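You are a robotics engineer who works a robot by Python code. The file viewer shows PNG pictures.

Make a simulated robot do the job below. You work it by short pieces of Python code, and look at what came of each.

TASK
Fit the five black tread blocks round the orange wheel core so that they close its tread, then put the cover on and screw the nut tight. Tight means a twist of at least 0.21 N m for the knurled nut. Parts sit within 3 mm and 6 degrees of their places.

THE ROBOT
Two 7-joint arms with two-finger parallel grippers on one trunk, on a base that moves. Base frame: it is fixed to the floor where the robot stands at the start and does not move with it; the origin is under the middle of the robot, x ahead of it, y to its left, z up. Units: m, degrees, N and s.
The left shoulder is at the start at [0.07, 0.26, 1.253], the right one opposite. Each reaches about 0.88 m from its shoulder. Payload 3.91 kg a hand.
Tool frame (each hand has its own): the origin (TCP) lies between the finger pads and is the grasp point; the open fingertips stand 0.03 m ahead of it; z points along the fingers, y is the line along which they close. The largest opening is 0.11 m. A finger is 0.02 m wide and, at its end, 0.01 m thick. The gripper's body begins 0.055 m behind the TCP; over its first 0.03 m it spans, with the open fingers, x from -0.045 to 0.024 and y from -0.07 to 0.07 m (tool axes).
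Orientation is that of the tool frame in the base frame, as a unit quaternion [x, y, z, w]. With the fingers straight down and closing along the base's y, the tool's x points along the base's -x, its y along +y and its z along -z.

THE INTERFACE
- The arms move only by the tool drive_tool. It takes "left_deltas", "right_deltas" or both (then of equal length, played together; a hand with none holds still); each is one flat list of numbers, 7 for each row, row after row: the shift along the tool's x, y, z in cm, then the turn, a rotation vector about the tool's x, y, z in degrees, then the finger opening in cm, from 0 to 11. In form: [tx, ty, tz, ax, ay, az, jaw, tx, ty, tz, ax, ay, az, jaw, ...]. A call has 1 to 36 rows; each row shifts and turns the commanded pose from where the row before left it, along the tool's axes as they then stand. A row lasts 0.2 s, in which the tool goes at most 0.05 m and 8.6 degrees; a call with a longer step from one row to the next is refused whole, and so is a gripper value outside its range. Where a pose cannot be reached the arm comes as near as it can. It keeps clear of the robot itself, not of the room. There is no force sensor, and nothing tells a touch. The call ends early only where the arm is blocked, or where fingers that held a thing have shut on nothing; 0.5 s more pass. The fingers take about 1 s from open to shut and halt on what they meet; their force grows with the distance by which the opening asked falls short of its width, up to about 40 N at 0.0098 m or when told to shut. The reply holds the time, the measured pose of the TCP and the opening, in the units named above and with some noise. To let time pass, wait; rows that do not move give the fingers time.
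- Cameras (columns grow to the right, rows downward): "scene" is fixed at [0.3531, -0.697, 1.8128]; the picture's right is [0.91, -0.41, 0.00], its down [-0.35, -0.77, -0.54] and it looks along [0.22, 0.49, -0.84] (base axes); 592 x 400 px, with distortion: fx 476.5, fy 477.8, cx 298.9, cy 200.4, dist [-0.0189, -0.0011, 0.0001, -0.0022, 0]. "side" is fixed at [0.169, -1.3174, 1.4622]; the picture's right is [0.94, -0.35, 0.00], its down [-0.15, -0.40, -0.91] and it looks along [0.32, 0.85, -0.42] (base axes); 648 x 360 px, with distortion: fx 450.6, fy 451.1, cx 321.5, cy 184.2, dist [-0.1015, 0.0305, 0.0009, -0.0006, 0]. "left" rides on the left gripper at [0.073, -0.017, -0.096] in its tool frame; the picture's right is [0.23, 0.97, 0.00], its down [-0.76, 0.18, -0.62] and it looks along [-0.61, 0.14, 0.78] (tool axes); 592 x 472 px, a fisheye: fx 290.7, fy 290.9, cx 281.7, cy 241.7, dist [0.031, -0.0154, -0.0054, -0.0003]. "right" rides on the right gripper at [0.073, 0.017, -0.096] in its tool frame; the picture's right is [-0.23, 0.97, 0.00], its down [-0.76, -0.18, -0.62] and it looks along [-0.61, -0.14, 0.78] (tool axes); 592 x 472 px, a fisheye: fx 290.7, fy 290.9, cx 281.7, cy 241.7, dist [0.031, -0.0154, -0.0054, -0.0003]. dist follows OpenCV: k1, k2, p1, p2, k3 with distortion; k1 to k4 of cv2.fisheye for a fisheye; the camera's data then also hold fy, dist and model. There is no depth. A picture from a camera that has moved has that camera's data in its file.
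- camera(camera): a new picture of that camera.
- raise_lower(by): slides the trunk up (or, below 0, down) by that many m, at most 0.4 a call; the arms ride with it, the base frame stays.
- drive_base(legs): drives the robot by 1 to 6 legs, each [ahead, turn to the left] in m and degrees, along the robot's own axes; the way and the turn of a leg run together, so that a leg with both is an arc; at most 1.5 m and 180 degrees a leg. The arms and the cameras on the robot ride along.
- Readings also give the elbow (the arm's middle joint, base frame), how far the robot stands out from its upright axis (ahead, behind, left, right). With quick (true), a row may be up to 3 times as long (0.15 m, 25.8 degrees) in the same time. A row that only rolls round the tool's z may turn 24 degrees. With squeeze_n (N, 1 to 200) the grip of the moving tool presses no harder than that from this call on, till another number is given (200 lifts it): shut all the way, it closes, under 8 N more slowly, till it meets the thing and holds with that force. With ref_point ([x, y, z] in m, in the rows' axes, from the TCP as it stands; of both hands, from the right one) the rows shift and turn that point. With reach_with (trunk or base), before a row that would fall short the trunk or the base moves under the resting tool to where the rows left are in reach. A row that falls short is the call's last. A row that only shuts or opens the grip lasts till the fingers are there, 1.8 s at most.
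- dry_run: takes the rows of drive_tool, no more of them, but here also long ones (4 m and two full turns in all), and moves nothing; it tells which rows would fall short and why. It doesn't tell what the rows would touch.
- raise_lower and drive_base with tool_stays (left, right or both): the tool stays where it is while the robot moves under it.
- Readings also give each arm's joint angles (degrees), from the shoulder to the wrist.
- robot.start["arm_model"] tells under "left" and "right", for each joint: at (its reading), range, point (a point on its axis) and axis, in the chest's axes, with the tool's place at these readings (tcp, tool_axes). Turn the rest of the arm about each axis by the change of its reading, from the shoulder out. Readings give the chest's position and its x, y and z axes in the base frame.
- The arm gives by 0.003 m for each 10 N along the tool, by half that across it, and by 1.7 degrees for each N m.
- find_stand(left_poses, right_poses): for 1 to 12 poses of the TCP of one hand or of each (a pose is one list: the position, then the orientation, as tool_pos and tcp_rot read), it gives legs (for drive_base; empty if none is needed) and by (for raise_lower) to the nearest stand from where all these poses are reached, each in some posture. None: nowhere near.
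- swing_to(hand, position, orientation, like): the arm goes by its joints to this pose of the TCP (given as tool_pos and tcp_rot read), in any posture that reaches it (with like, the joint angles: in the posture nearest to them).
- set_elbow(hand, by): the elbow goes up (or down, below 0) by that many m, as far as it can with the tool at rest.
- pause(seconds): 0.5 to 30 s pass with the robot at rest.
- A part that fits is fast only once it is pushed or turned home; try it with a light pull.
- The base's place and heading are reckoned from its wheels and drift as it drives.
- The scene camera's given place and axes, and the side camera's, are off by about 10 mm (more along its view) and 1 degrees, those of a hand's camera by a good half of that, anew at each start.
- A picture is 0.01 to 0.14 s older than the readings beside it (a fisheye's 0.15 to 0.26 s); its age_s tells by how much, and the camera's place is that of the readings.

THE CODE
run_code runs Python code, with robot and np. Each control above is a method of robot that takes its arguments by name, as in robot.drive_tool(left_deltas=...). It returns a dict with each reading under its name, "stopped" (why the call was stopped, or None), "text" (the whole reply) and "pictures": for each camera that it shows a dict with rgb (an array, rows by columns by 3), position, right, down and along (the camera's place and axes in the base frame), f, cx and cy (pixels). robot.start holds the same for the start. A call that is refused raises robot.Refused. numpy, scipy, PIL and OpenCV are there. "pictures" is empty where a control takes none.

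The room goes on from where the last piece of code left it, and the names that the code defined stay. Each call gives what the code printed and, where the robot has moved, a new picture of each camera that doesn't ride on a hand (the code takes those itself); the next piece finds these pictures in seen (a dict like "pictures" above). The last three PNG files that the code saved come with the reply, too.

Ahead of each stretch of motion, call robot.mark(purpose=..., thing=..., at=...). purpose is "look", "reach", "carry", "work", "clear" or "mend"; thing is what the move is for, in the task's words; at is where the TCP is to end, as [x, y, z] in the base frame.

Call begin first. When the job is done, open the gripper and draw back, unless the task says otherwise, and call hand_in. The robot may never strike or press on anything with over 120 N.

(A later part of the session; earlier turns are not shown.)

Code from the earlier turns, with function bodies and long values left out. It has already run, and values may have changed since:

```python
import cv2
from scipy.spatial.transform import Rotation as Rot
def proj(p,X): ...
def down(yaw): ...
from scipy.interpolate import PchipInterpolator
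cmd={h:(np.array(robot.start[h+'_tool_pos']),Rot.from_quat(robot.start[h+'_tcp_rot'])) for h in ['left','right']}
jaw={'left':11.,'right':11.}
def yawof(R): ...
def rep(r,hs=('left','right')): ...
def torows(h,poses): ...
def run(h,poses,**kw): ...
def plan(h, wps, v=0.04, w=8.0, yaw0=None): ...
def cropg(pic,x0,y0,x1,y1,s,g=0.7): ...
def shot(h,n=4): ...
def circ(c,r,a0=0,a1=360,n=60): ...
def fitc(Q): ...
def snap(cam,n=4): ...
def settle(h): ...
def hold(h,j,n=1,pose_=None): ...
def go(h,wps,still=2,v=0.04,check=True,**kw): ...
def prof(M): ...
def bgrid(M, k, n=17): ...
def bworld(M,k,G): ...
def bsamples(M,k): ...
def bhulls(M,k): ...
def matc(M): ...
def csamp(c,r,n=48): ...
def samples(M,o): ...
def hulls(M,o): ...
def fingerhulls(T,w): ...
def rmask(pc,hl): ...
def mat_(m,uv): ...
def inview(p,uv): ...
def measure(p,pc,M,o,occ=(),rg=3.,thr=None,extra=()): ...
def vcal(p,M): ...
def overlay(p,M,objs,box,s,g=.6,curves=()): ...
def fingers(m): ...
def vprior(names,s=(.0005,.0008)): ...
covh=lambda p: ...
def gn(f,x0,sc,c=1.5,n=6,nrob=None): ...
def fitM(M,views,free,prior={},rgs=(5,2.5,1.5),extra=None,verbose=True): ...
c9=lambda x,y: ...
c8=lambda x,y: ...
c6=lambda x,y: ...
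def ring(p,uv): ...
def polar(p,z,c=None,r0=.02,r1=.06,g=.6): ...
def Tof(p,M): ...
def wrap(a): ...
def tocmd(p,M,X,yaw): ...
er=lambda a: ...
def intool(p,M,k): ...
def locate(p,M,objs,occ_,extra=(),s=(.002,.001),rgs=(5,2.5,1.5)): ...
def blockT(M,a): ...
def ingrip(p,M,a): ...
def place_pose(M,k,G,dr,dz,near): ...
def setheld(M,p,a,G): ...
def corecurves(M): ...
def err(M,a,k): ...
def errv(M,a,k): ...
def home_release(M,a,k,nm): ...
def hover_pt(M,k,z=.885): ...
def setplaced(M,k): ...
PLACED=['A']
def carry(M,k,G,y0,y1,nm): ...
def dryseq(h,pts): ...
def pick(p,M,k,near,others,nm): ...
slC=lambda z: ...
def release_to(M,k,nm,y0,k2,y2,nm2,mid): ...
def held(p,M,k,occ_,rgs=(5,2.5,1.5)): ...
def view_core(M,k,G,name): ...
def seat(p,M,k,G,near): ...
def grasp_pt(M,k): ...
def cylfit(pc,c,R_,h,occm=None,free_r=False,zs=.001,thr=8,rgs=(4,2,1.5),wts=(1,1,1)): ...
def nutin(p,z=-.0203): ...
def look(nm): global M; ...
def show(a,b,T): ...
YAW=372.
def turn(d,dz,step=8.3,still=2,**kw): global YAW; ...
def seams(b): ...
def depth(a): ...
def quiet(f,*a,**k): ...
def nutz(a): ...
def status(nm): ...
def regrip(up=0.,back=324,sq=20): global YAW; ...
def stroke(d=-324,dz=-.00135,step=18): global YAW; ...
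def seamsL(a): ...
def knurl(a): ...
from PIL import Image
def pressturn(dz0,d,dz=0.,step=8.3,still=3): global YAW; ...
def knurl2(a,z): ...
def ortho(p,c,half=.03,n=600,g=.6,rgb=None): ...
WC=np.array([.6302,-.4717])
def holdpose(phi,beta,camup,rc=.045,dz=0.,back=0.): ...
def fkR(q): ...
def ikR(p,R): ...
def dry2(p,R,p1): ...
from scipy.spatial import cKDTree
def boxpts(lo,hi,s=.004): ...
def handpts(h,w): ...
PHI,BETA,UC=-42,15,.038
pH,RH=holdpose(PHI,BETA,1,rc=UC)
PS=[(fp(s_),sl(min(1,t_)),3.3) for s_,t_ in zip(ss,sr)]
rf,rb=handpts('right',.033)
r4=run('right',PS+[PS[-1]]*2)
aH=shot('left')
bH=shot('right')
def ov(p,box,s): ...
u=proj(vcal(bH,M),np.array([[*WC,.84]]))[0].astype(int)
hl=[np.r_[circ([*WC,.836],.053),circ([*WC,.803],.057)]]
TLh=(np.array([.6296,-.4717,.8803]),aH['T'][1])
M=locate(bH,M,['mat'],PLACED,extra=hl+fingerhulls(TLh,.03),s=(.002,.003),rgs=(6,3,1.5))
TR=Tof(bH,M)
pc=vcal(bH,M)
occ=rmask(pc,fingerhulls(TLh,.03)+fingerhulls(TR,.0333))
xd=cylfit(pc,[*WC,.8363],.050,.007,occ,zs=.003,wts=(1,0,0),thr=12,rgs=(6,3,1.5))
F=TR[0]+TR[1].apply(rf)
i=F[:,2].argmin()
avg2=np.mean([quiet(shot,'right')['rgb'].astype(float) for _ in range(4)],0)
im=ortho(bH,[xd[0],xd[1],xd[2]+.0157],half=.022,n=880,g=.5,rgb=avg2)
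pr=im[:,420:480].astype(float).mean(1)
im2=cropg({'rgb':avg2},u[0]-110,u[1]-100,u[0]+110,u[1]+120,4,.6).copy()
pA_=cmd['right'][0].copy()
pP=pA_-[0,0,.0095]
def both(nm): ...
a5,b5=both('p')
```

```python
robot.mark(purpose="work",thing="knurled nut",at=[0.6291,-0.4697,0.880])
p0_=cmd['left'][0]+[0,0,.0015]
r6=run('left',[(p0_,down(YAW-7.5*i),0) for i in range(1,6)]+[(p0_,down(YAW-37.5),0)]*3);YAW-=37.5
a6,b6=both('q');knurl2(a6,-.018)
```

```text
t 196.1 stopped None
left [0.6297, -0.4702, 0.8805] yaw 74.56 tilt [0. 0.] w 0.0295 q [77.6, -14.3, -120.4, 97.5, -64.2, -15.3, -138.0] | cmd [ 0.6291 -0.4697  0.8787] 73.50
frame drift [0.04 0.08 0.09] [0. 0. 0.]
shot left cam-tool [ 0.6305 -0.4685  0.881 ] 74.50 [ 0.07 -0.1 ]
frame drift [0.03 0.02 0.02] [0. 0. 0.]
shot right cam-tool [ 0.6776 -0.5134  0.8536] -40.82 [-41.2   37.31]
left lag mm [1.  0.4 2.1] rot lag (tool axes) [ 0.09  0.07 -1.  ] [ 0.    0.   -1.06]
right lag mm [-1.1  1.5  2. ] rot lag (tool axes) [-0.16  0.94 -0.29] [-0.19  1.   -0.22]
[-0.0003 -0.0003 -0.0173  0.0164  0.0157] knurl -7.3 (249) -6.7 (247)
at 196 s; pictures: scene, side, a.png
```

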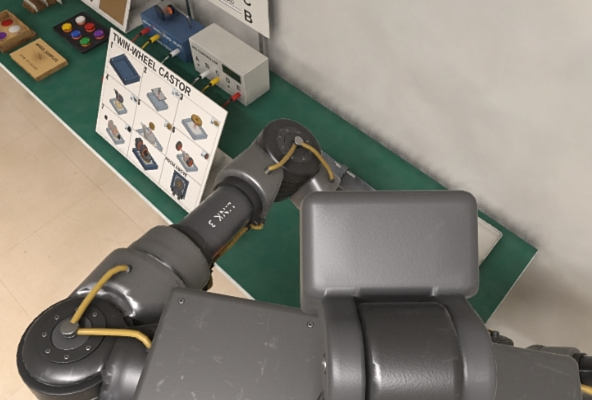

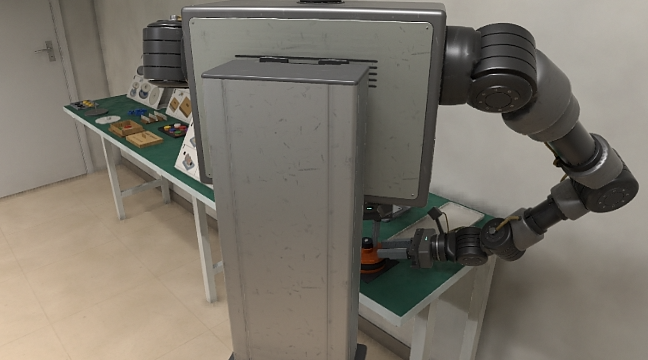

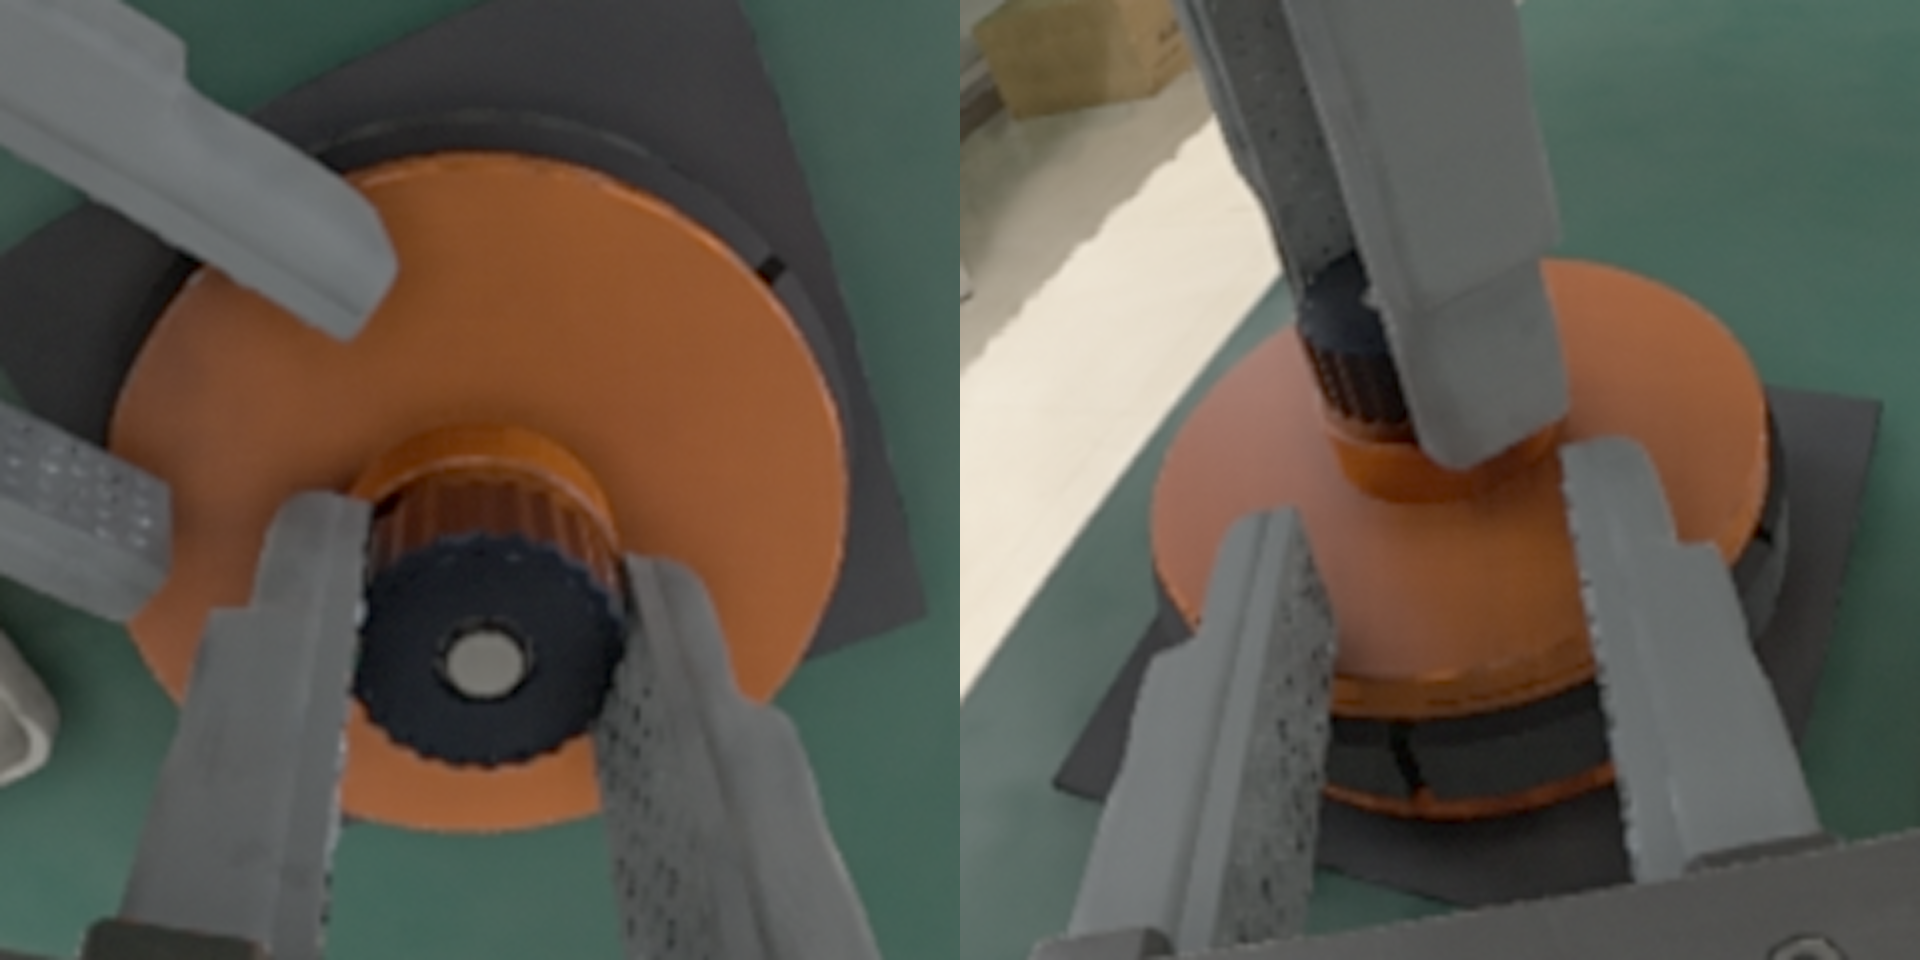

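```python
p0_=cmd['left'][0].copy()
r7=run('left',[(p0_,down(YAW-7.6*i),0) for i in range(1,4)]+[(p0_,down(YAW-22.8),0)]*3);YAW-=22.8
a7,b7=both('r');knurl2(a7,-.018)
Image.fromarray(np.hstack([cropg(x,243,155,333,255,6,.55) for x in (a5,a6,a7)])).save('z.png')
```

```text
t 197.4 stopped None
left [0.6298, -0.4694, 0.8806] yaw 51.59 tilt [ 0.05 -0.1 ] w 0.0297 q [79.8, -15.7, -123.5, 97.9, -60.6, -13.8, -159.5] | cmd [ 0.6291 -0.4697  0.8787] 50.70
frame drift [0.07 0.05 0.04] [0. 0. 0.]
shot left cam-tool [ 0.6313 -0.4704  0.8812] 51.64 [ 0.09 -0.05]
frame drift [0.01 0.02 0.02] [0. 0. 0.]
shot right cam-tool [ 0.6777 -0.5135  0.8535] -40.81 [-41.22  37.3 ]
left lag mm [ 1.5 -0.2  2.2] rot lag (tool axes) [ 0.1  -0.02 -0.94] [ 0.1   0.05 -0.89]
right lag mm [-0.7  0.8  2.1] rot lag (tool axes) [-0.14  0.97 -0.29] [-0.19  1.   -0.22]
[-0.0003 -0.0003 -0.0173  0.0163  0.0156] knurl -7.0 (256) -6.7 (224)
at 197 s; pictures: scene, side, a.png, z.png
```

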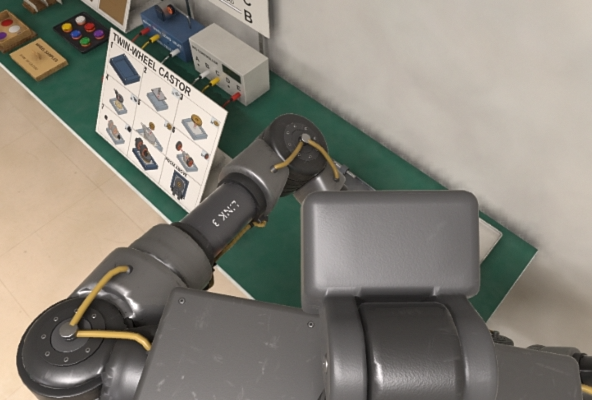

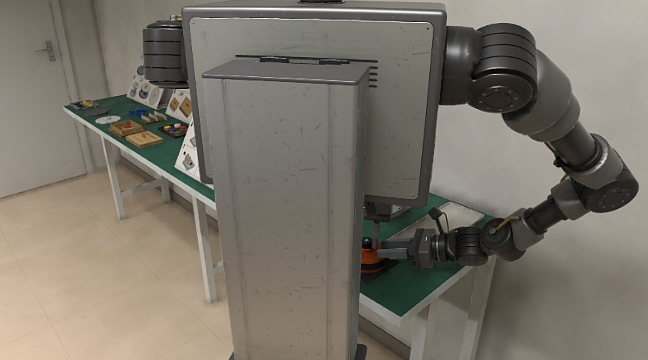

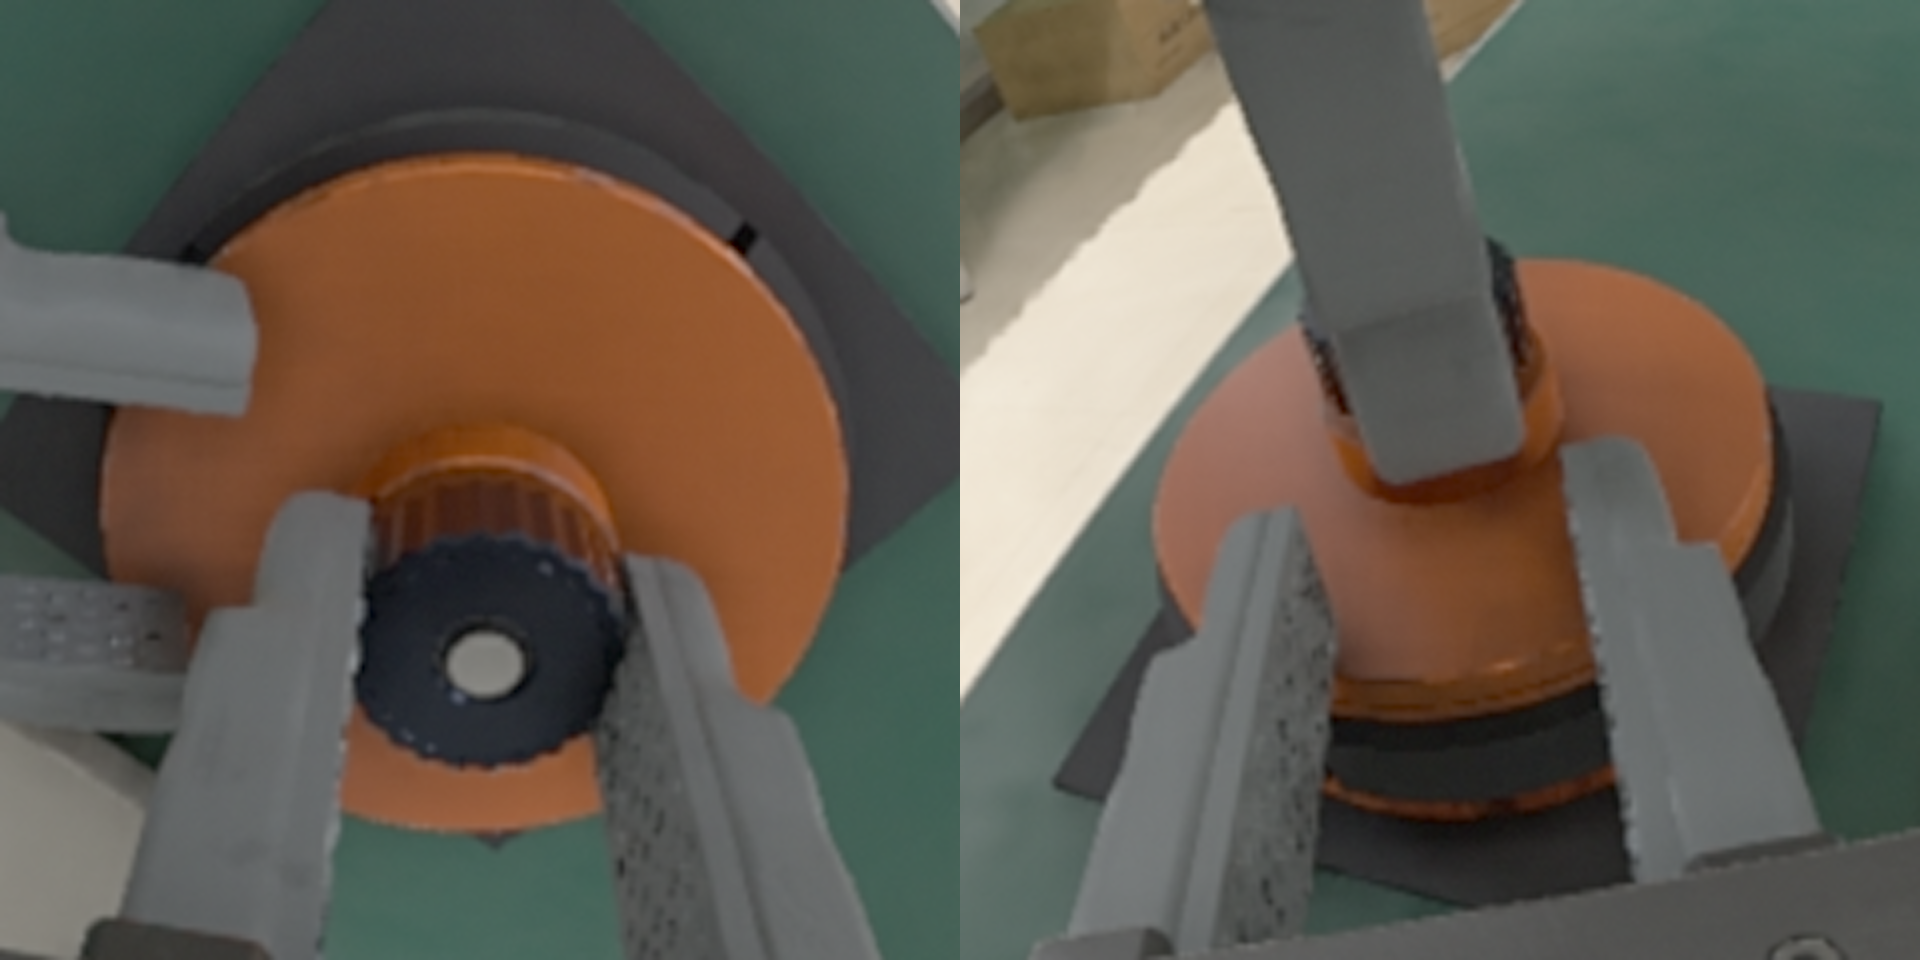

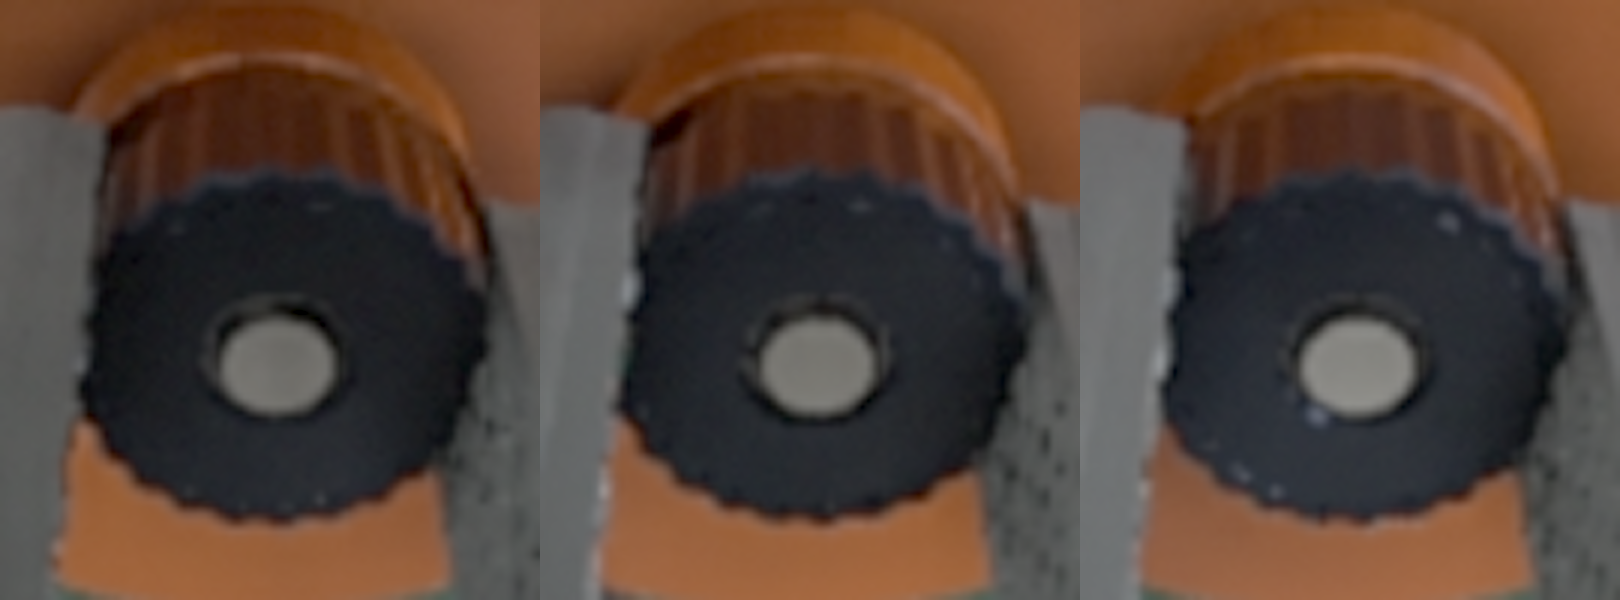

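```python
pl,Rl=cmd['left'];pr_,_=cmd['right'];uu=np.array([np.cos(np.radians(PHI)),np.sin(np.radians(PHI)),0])
pl1=pl+[0,0,.002];pr1=pr_+[0,0,.006]
keep=dict(cmd);kj=dict(jaw)
cmd['left']=(pl1,Rl);jaw['left']=4.4
PL=[(pl1,Rl,0),(pl1,Rl,4.4)]+plan('left',[(pl[0],pl[1],.925,YAW,4.4,.022),(.575,-.385,.995,YAW+20,4.4)])
cmd.update(keep);jaw.update(kj)
n=len(PL)-2;k=np.arange(n)+.5;wt=np.minimum(1,np.minimum(k,n-k)/1.6);ss=np.cumsum(wt)/wt.sum()
fr=PchipInterpolator([0,.2,1],[pr1,pr1+uu*.014+[0,0,.016],pr1+uu*.10+[0,0,.07]])
PR=[(pr1,RH,3.3)]*2+[(fr(s_),RH,3.3) for s_ in ss]
ld,rd=torows('left',PL),torows('right',PR)
lf,lb=handpts('left',.044)
print([round(cKDTree(p+R.apply(np.r_[lf,lb])).query(p2+R2.apply(np.r_[rf,rb]))[0].min(),3) for (p,R,_),(p2,R2,_) in zip(PL,PR)])
t=robot.dry_run(left_deltas=ld,right_deltas=rd)['text'];print(t)
assert 'fall short' not in t
robot.mark(purpose="clear",thing="knurled nut",at=[.575,-.385,.995])
r8=robot.drive_tool(left_deltas=ld,right_deltas=rd)
cmd['left']=PL[-1][:2];cmd['right']=PR[-1][:2];jaw['left']=4.4;rep(r8)
a8=shot('left');b8=shot('right')
Image.fromarray(np.hstack([cropg(p,0,0,592,472,1.6,.8) for p in (a8,b8)])).save('a.png')
```

```text
[np.float64(0.006), np.float64(0.006), np.float64(0.008), np.float64(0.02), np.float64(0.036), np.float64(0.068), np.float64(0.118), np.float64(0.178), np.float64(0.198)]
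every row is in reach
t 200.3 stopped None
left [0.5754, -0.3844, 0.9957] yaw 70.62 tilt [ 0.07 -0.09] w 0.0448 q [94.0, 1.7, -114.0, 120.1, -67.0, -8.2, -137.5] | cmd [ 0.575 -0.385  0.995] 70.70
right [0.7531, -0.5804, 0.9281] yaw -40.64 tilt [-40.98  37.26] w 0.0333 q [48.8, 63.7, -116.1, 110.5, 11.5, 28.6, -145.9] | cmd [ 0.7524 -0.5817  0.9282] -42.00
frame drift [0.05 0.04 0.04] [0. 0. 0.]
shot left cam-tool [ 0.5754 -0.3847  0.9964] 70.59 [ 0.01 -0.14]
frame drift [0.03 0.04 0.02] [0. 0. 0.]
shot right cam-tool [ 0.7532 -0.5817  0.9271] -41.13 [-40.97  37.19]
at 200 s; pictures: scene, side, a.png
```

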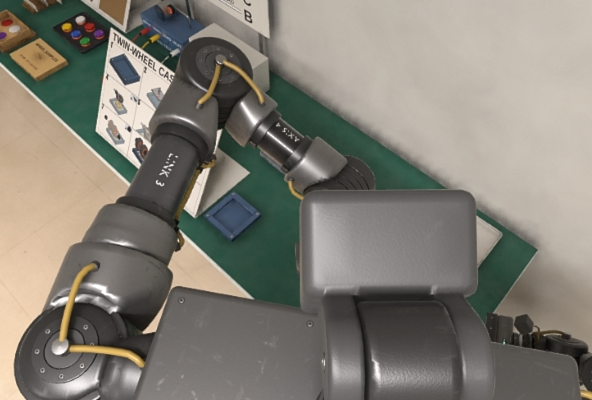

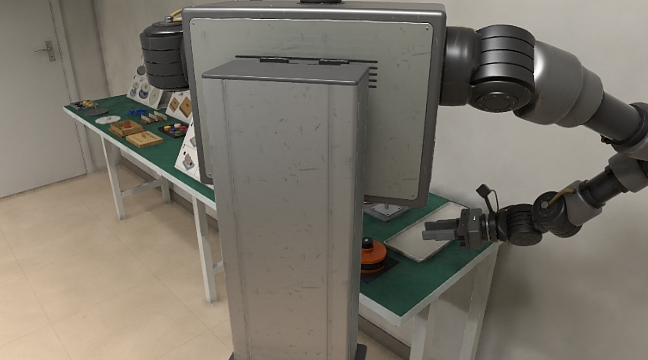

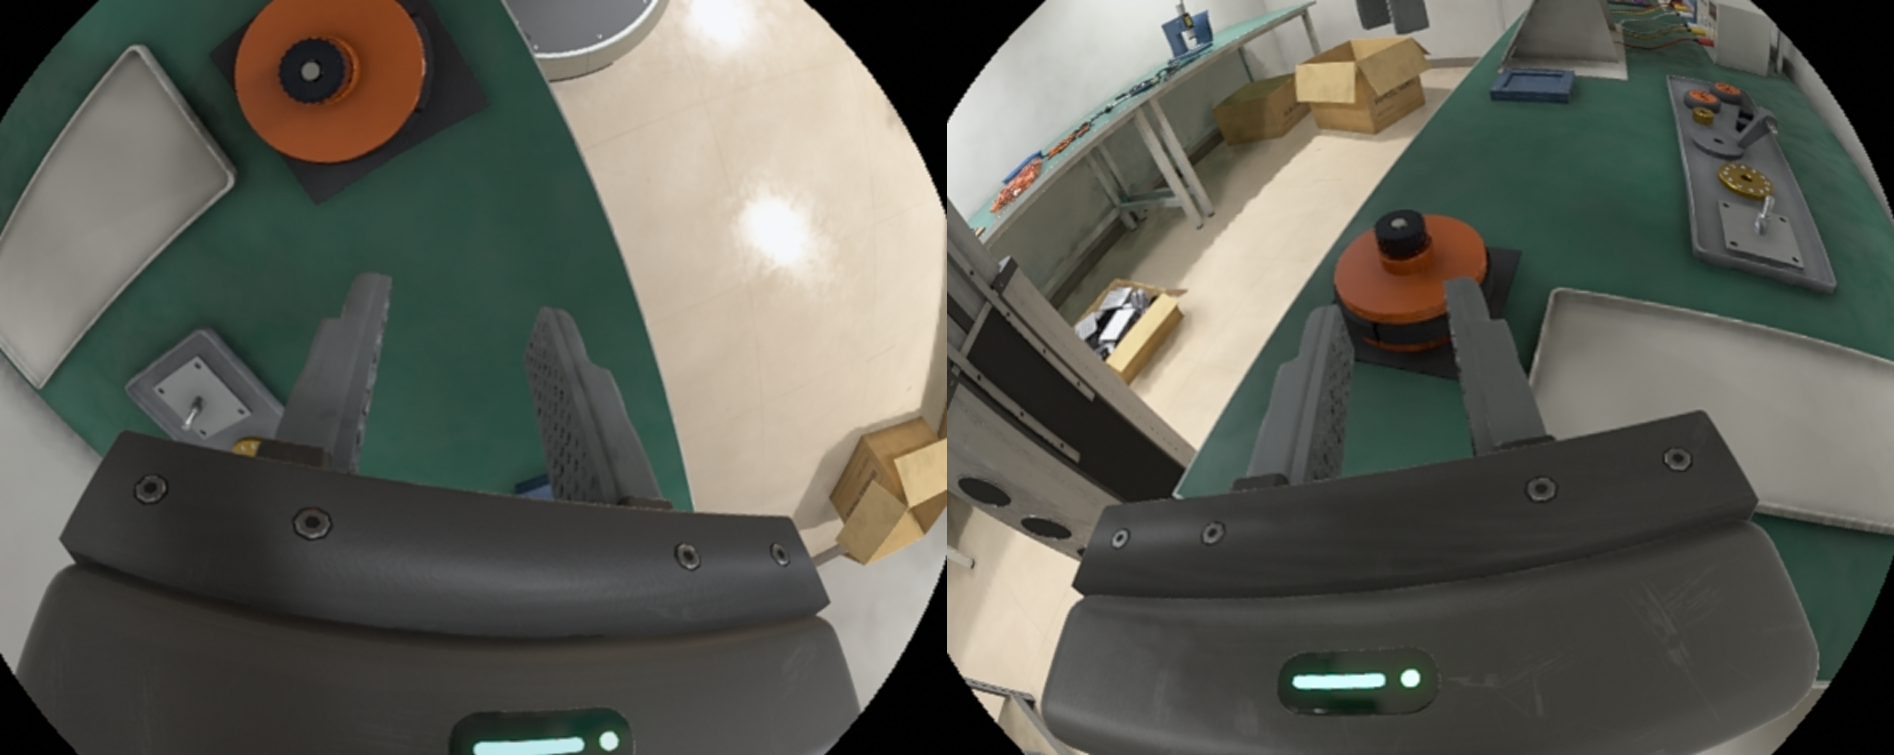

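```python
b8=quiet(shot,'right',12);b8['name']='b8';a8=quiet(shot,'left',8);a8['name']='a8'
out=[]
for p in (b8,a8):
    pc=vcal(p,M);occ=rmask(pc,fingerhulls(Tof(p,M),p['w']))
    xd=cylfit(pc,[*WC,.8363],.050,.0077,occ,zs=.003,wts=(1,0,0),thr=12,rgs=(8,4,1.5))
    xn=cylfit(pc,xd[:3]+[0,0,.027],.0155,.014,occ,zs=.002,thr=8,rgs=(3,2,1.5))
    print('nut rel. to disc mm',((xn[:3]-xd[:3])*1e3).round(1))
    out.append(ortho(p,xd[:3],half=.065,n=900,g=.55))
    if p is b8: z_=ortho(p,xd[:3]+[0,0,.0157],half=.022,n=880,g=.5)
Image.fromarray(np.hstack(out)).save('a.png');Image.fromarray(z_).save('z.png')
```

```text
cyl [ 631.46 -472.31  839.56   50.05    8.54] [0.84 0.66 0.78 0.19 0.33] 42 0.09
cyl [ 631.71 -472.78  867.84   15.6    16.85] [1.87 1.46 1.51 0.15 0.35] 48 0.19
nut rel. to disc mm [ 0.2 -0.5 28.3]
b8 elev 37.5 dist 0.307
b8 elev 35.1 dist 0.297
cyl [ 631.35 -468.    837.44   50.03    7.74] [0.25 0.09 0.98 0.19 1.77] 39 0.10
cyl [ 630.02 -467.88  867.23   15.86   17.11] [0.47 0.12 1.65 0.13 1.05] 48 0.32
nut rel. to disc mm [-1.3  0.1 29.8]
a8 elev 76.2 dist 0.259
at 200 s; pictures: a.png, z.png
```

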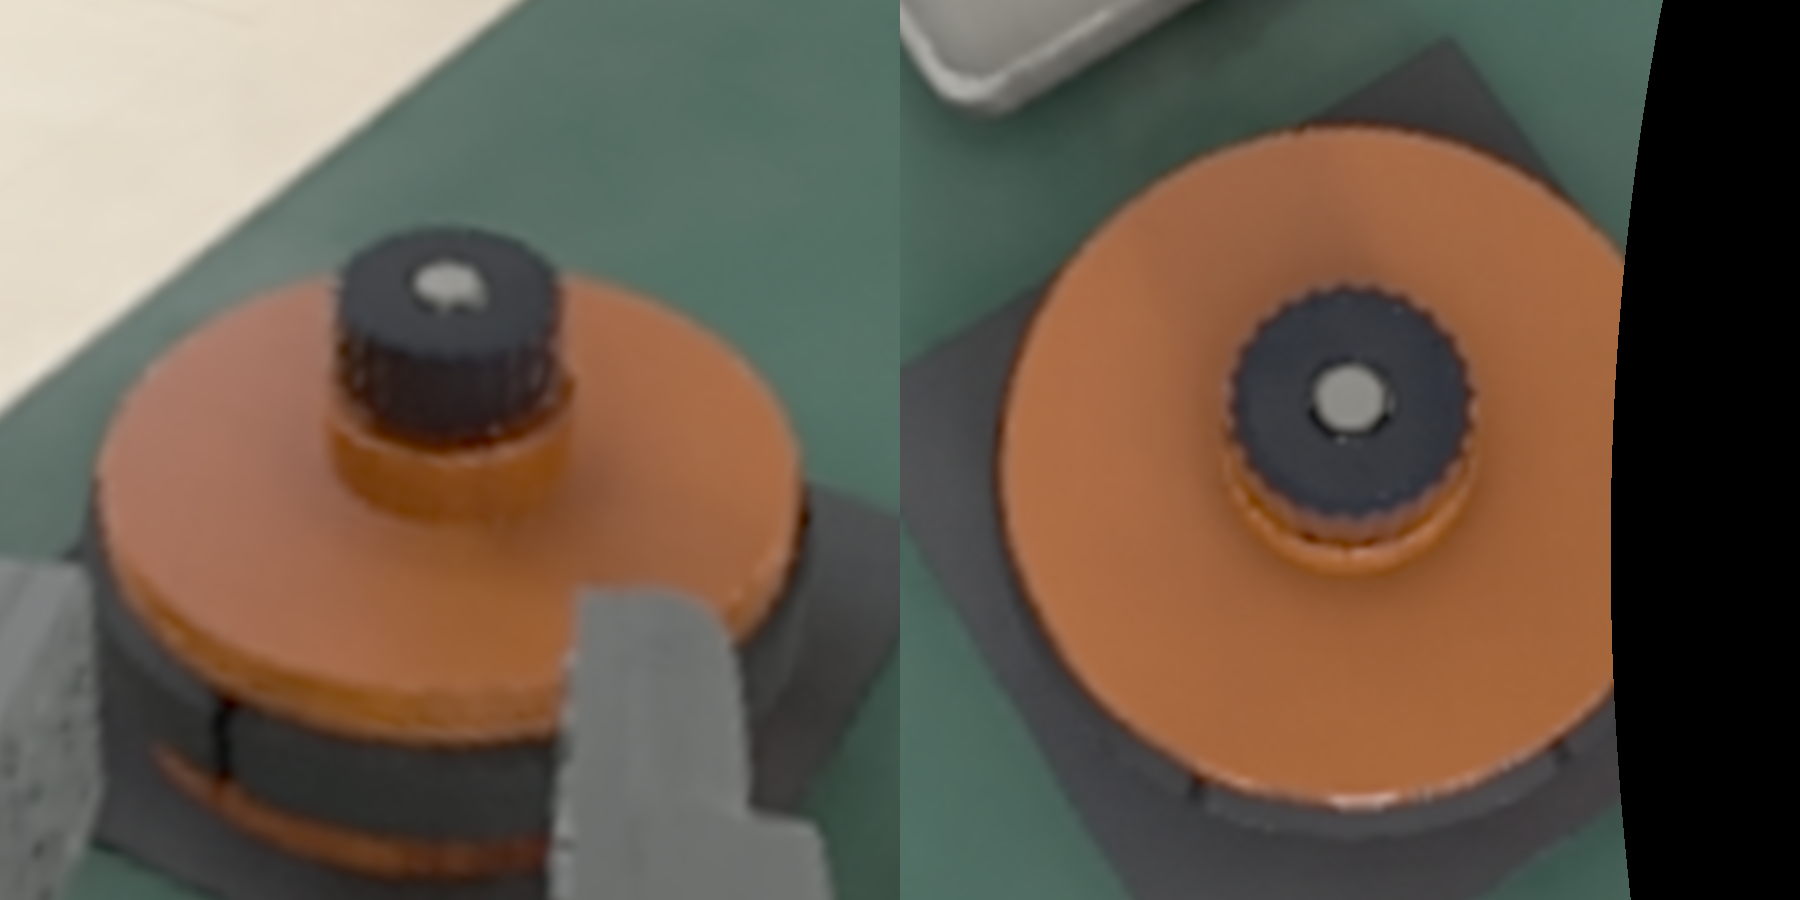

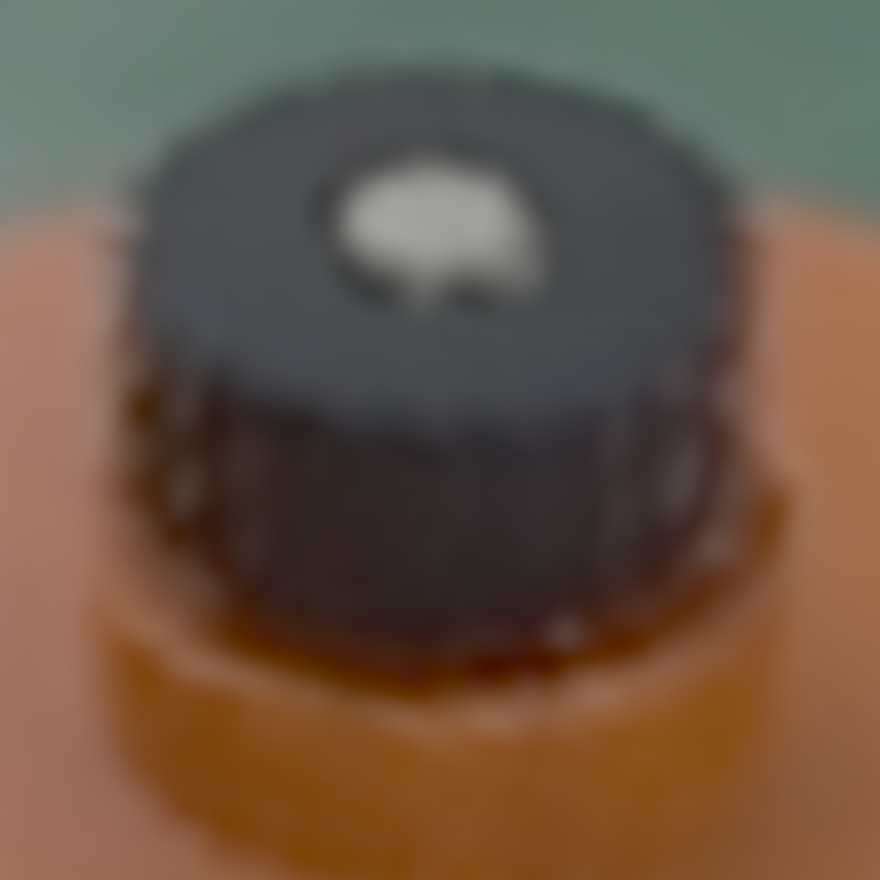

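Request:
hand_in()

```text
Handed in.
```

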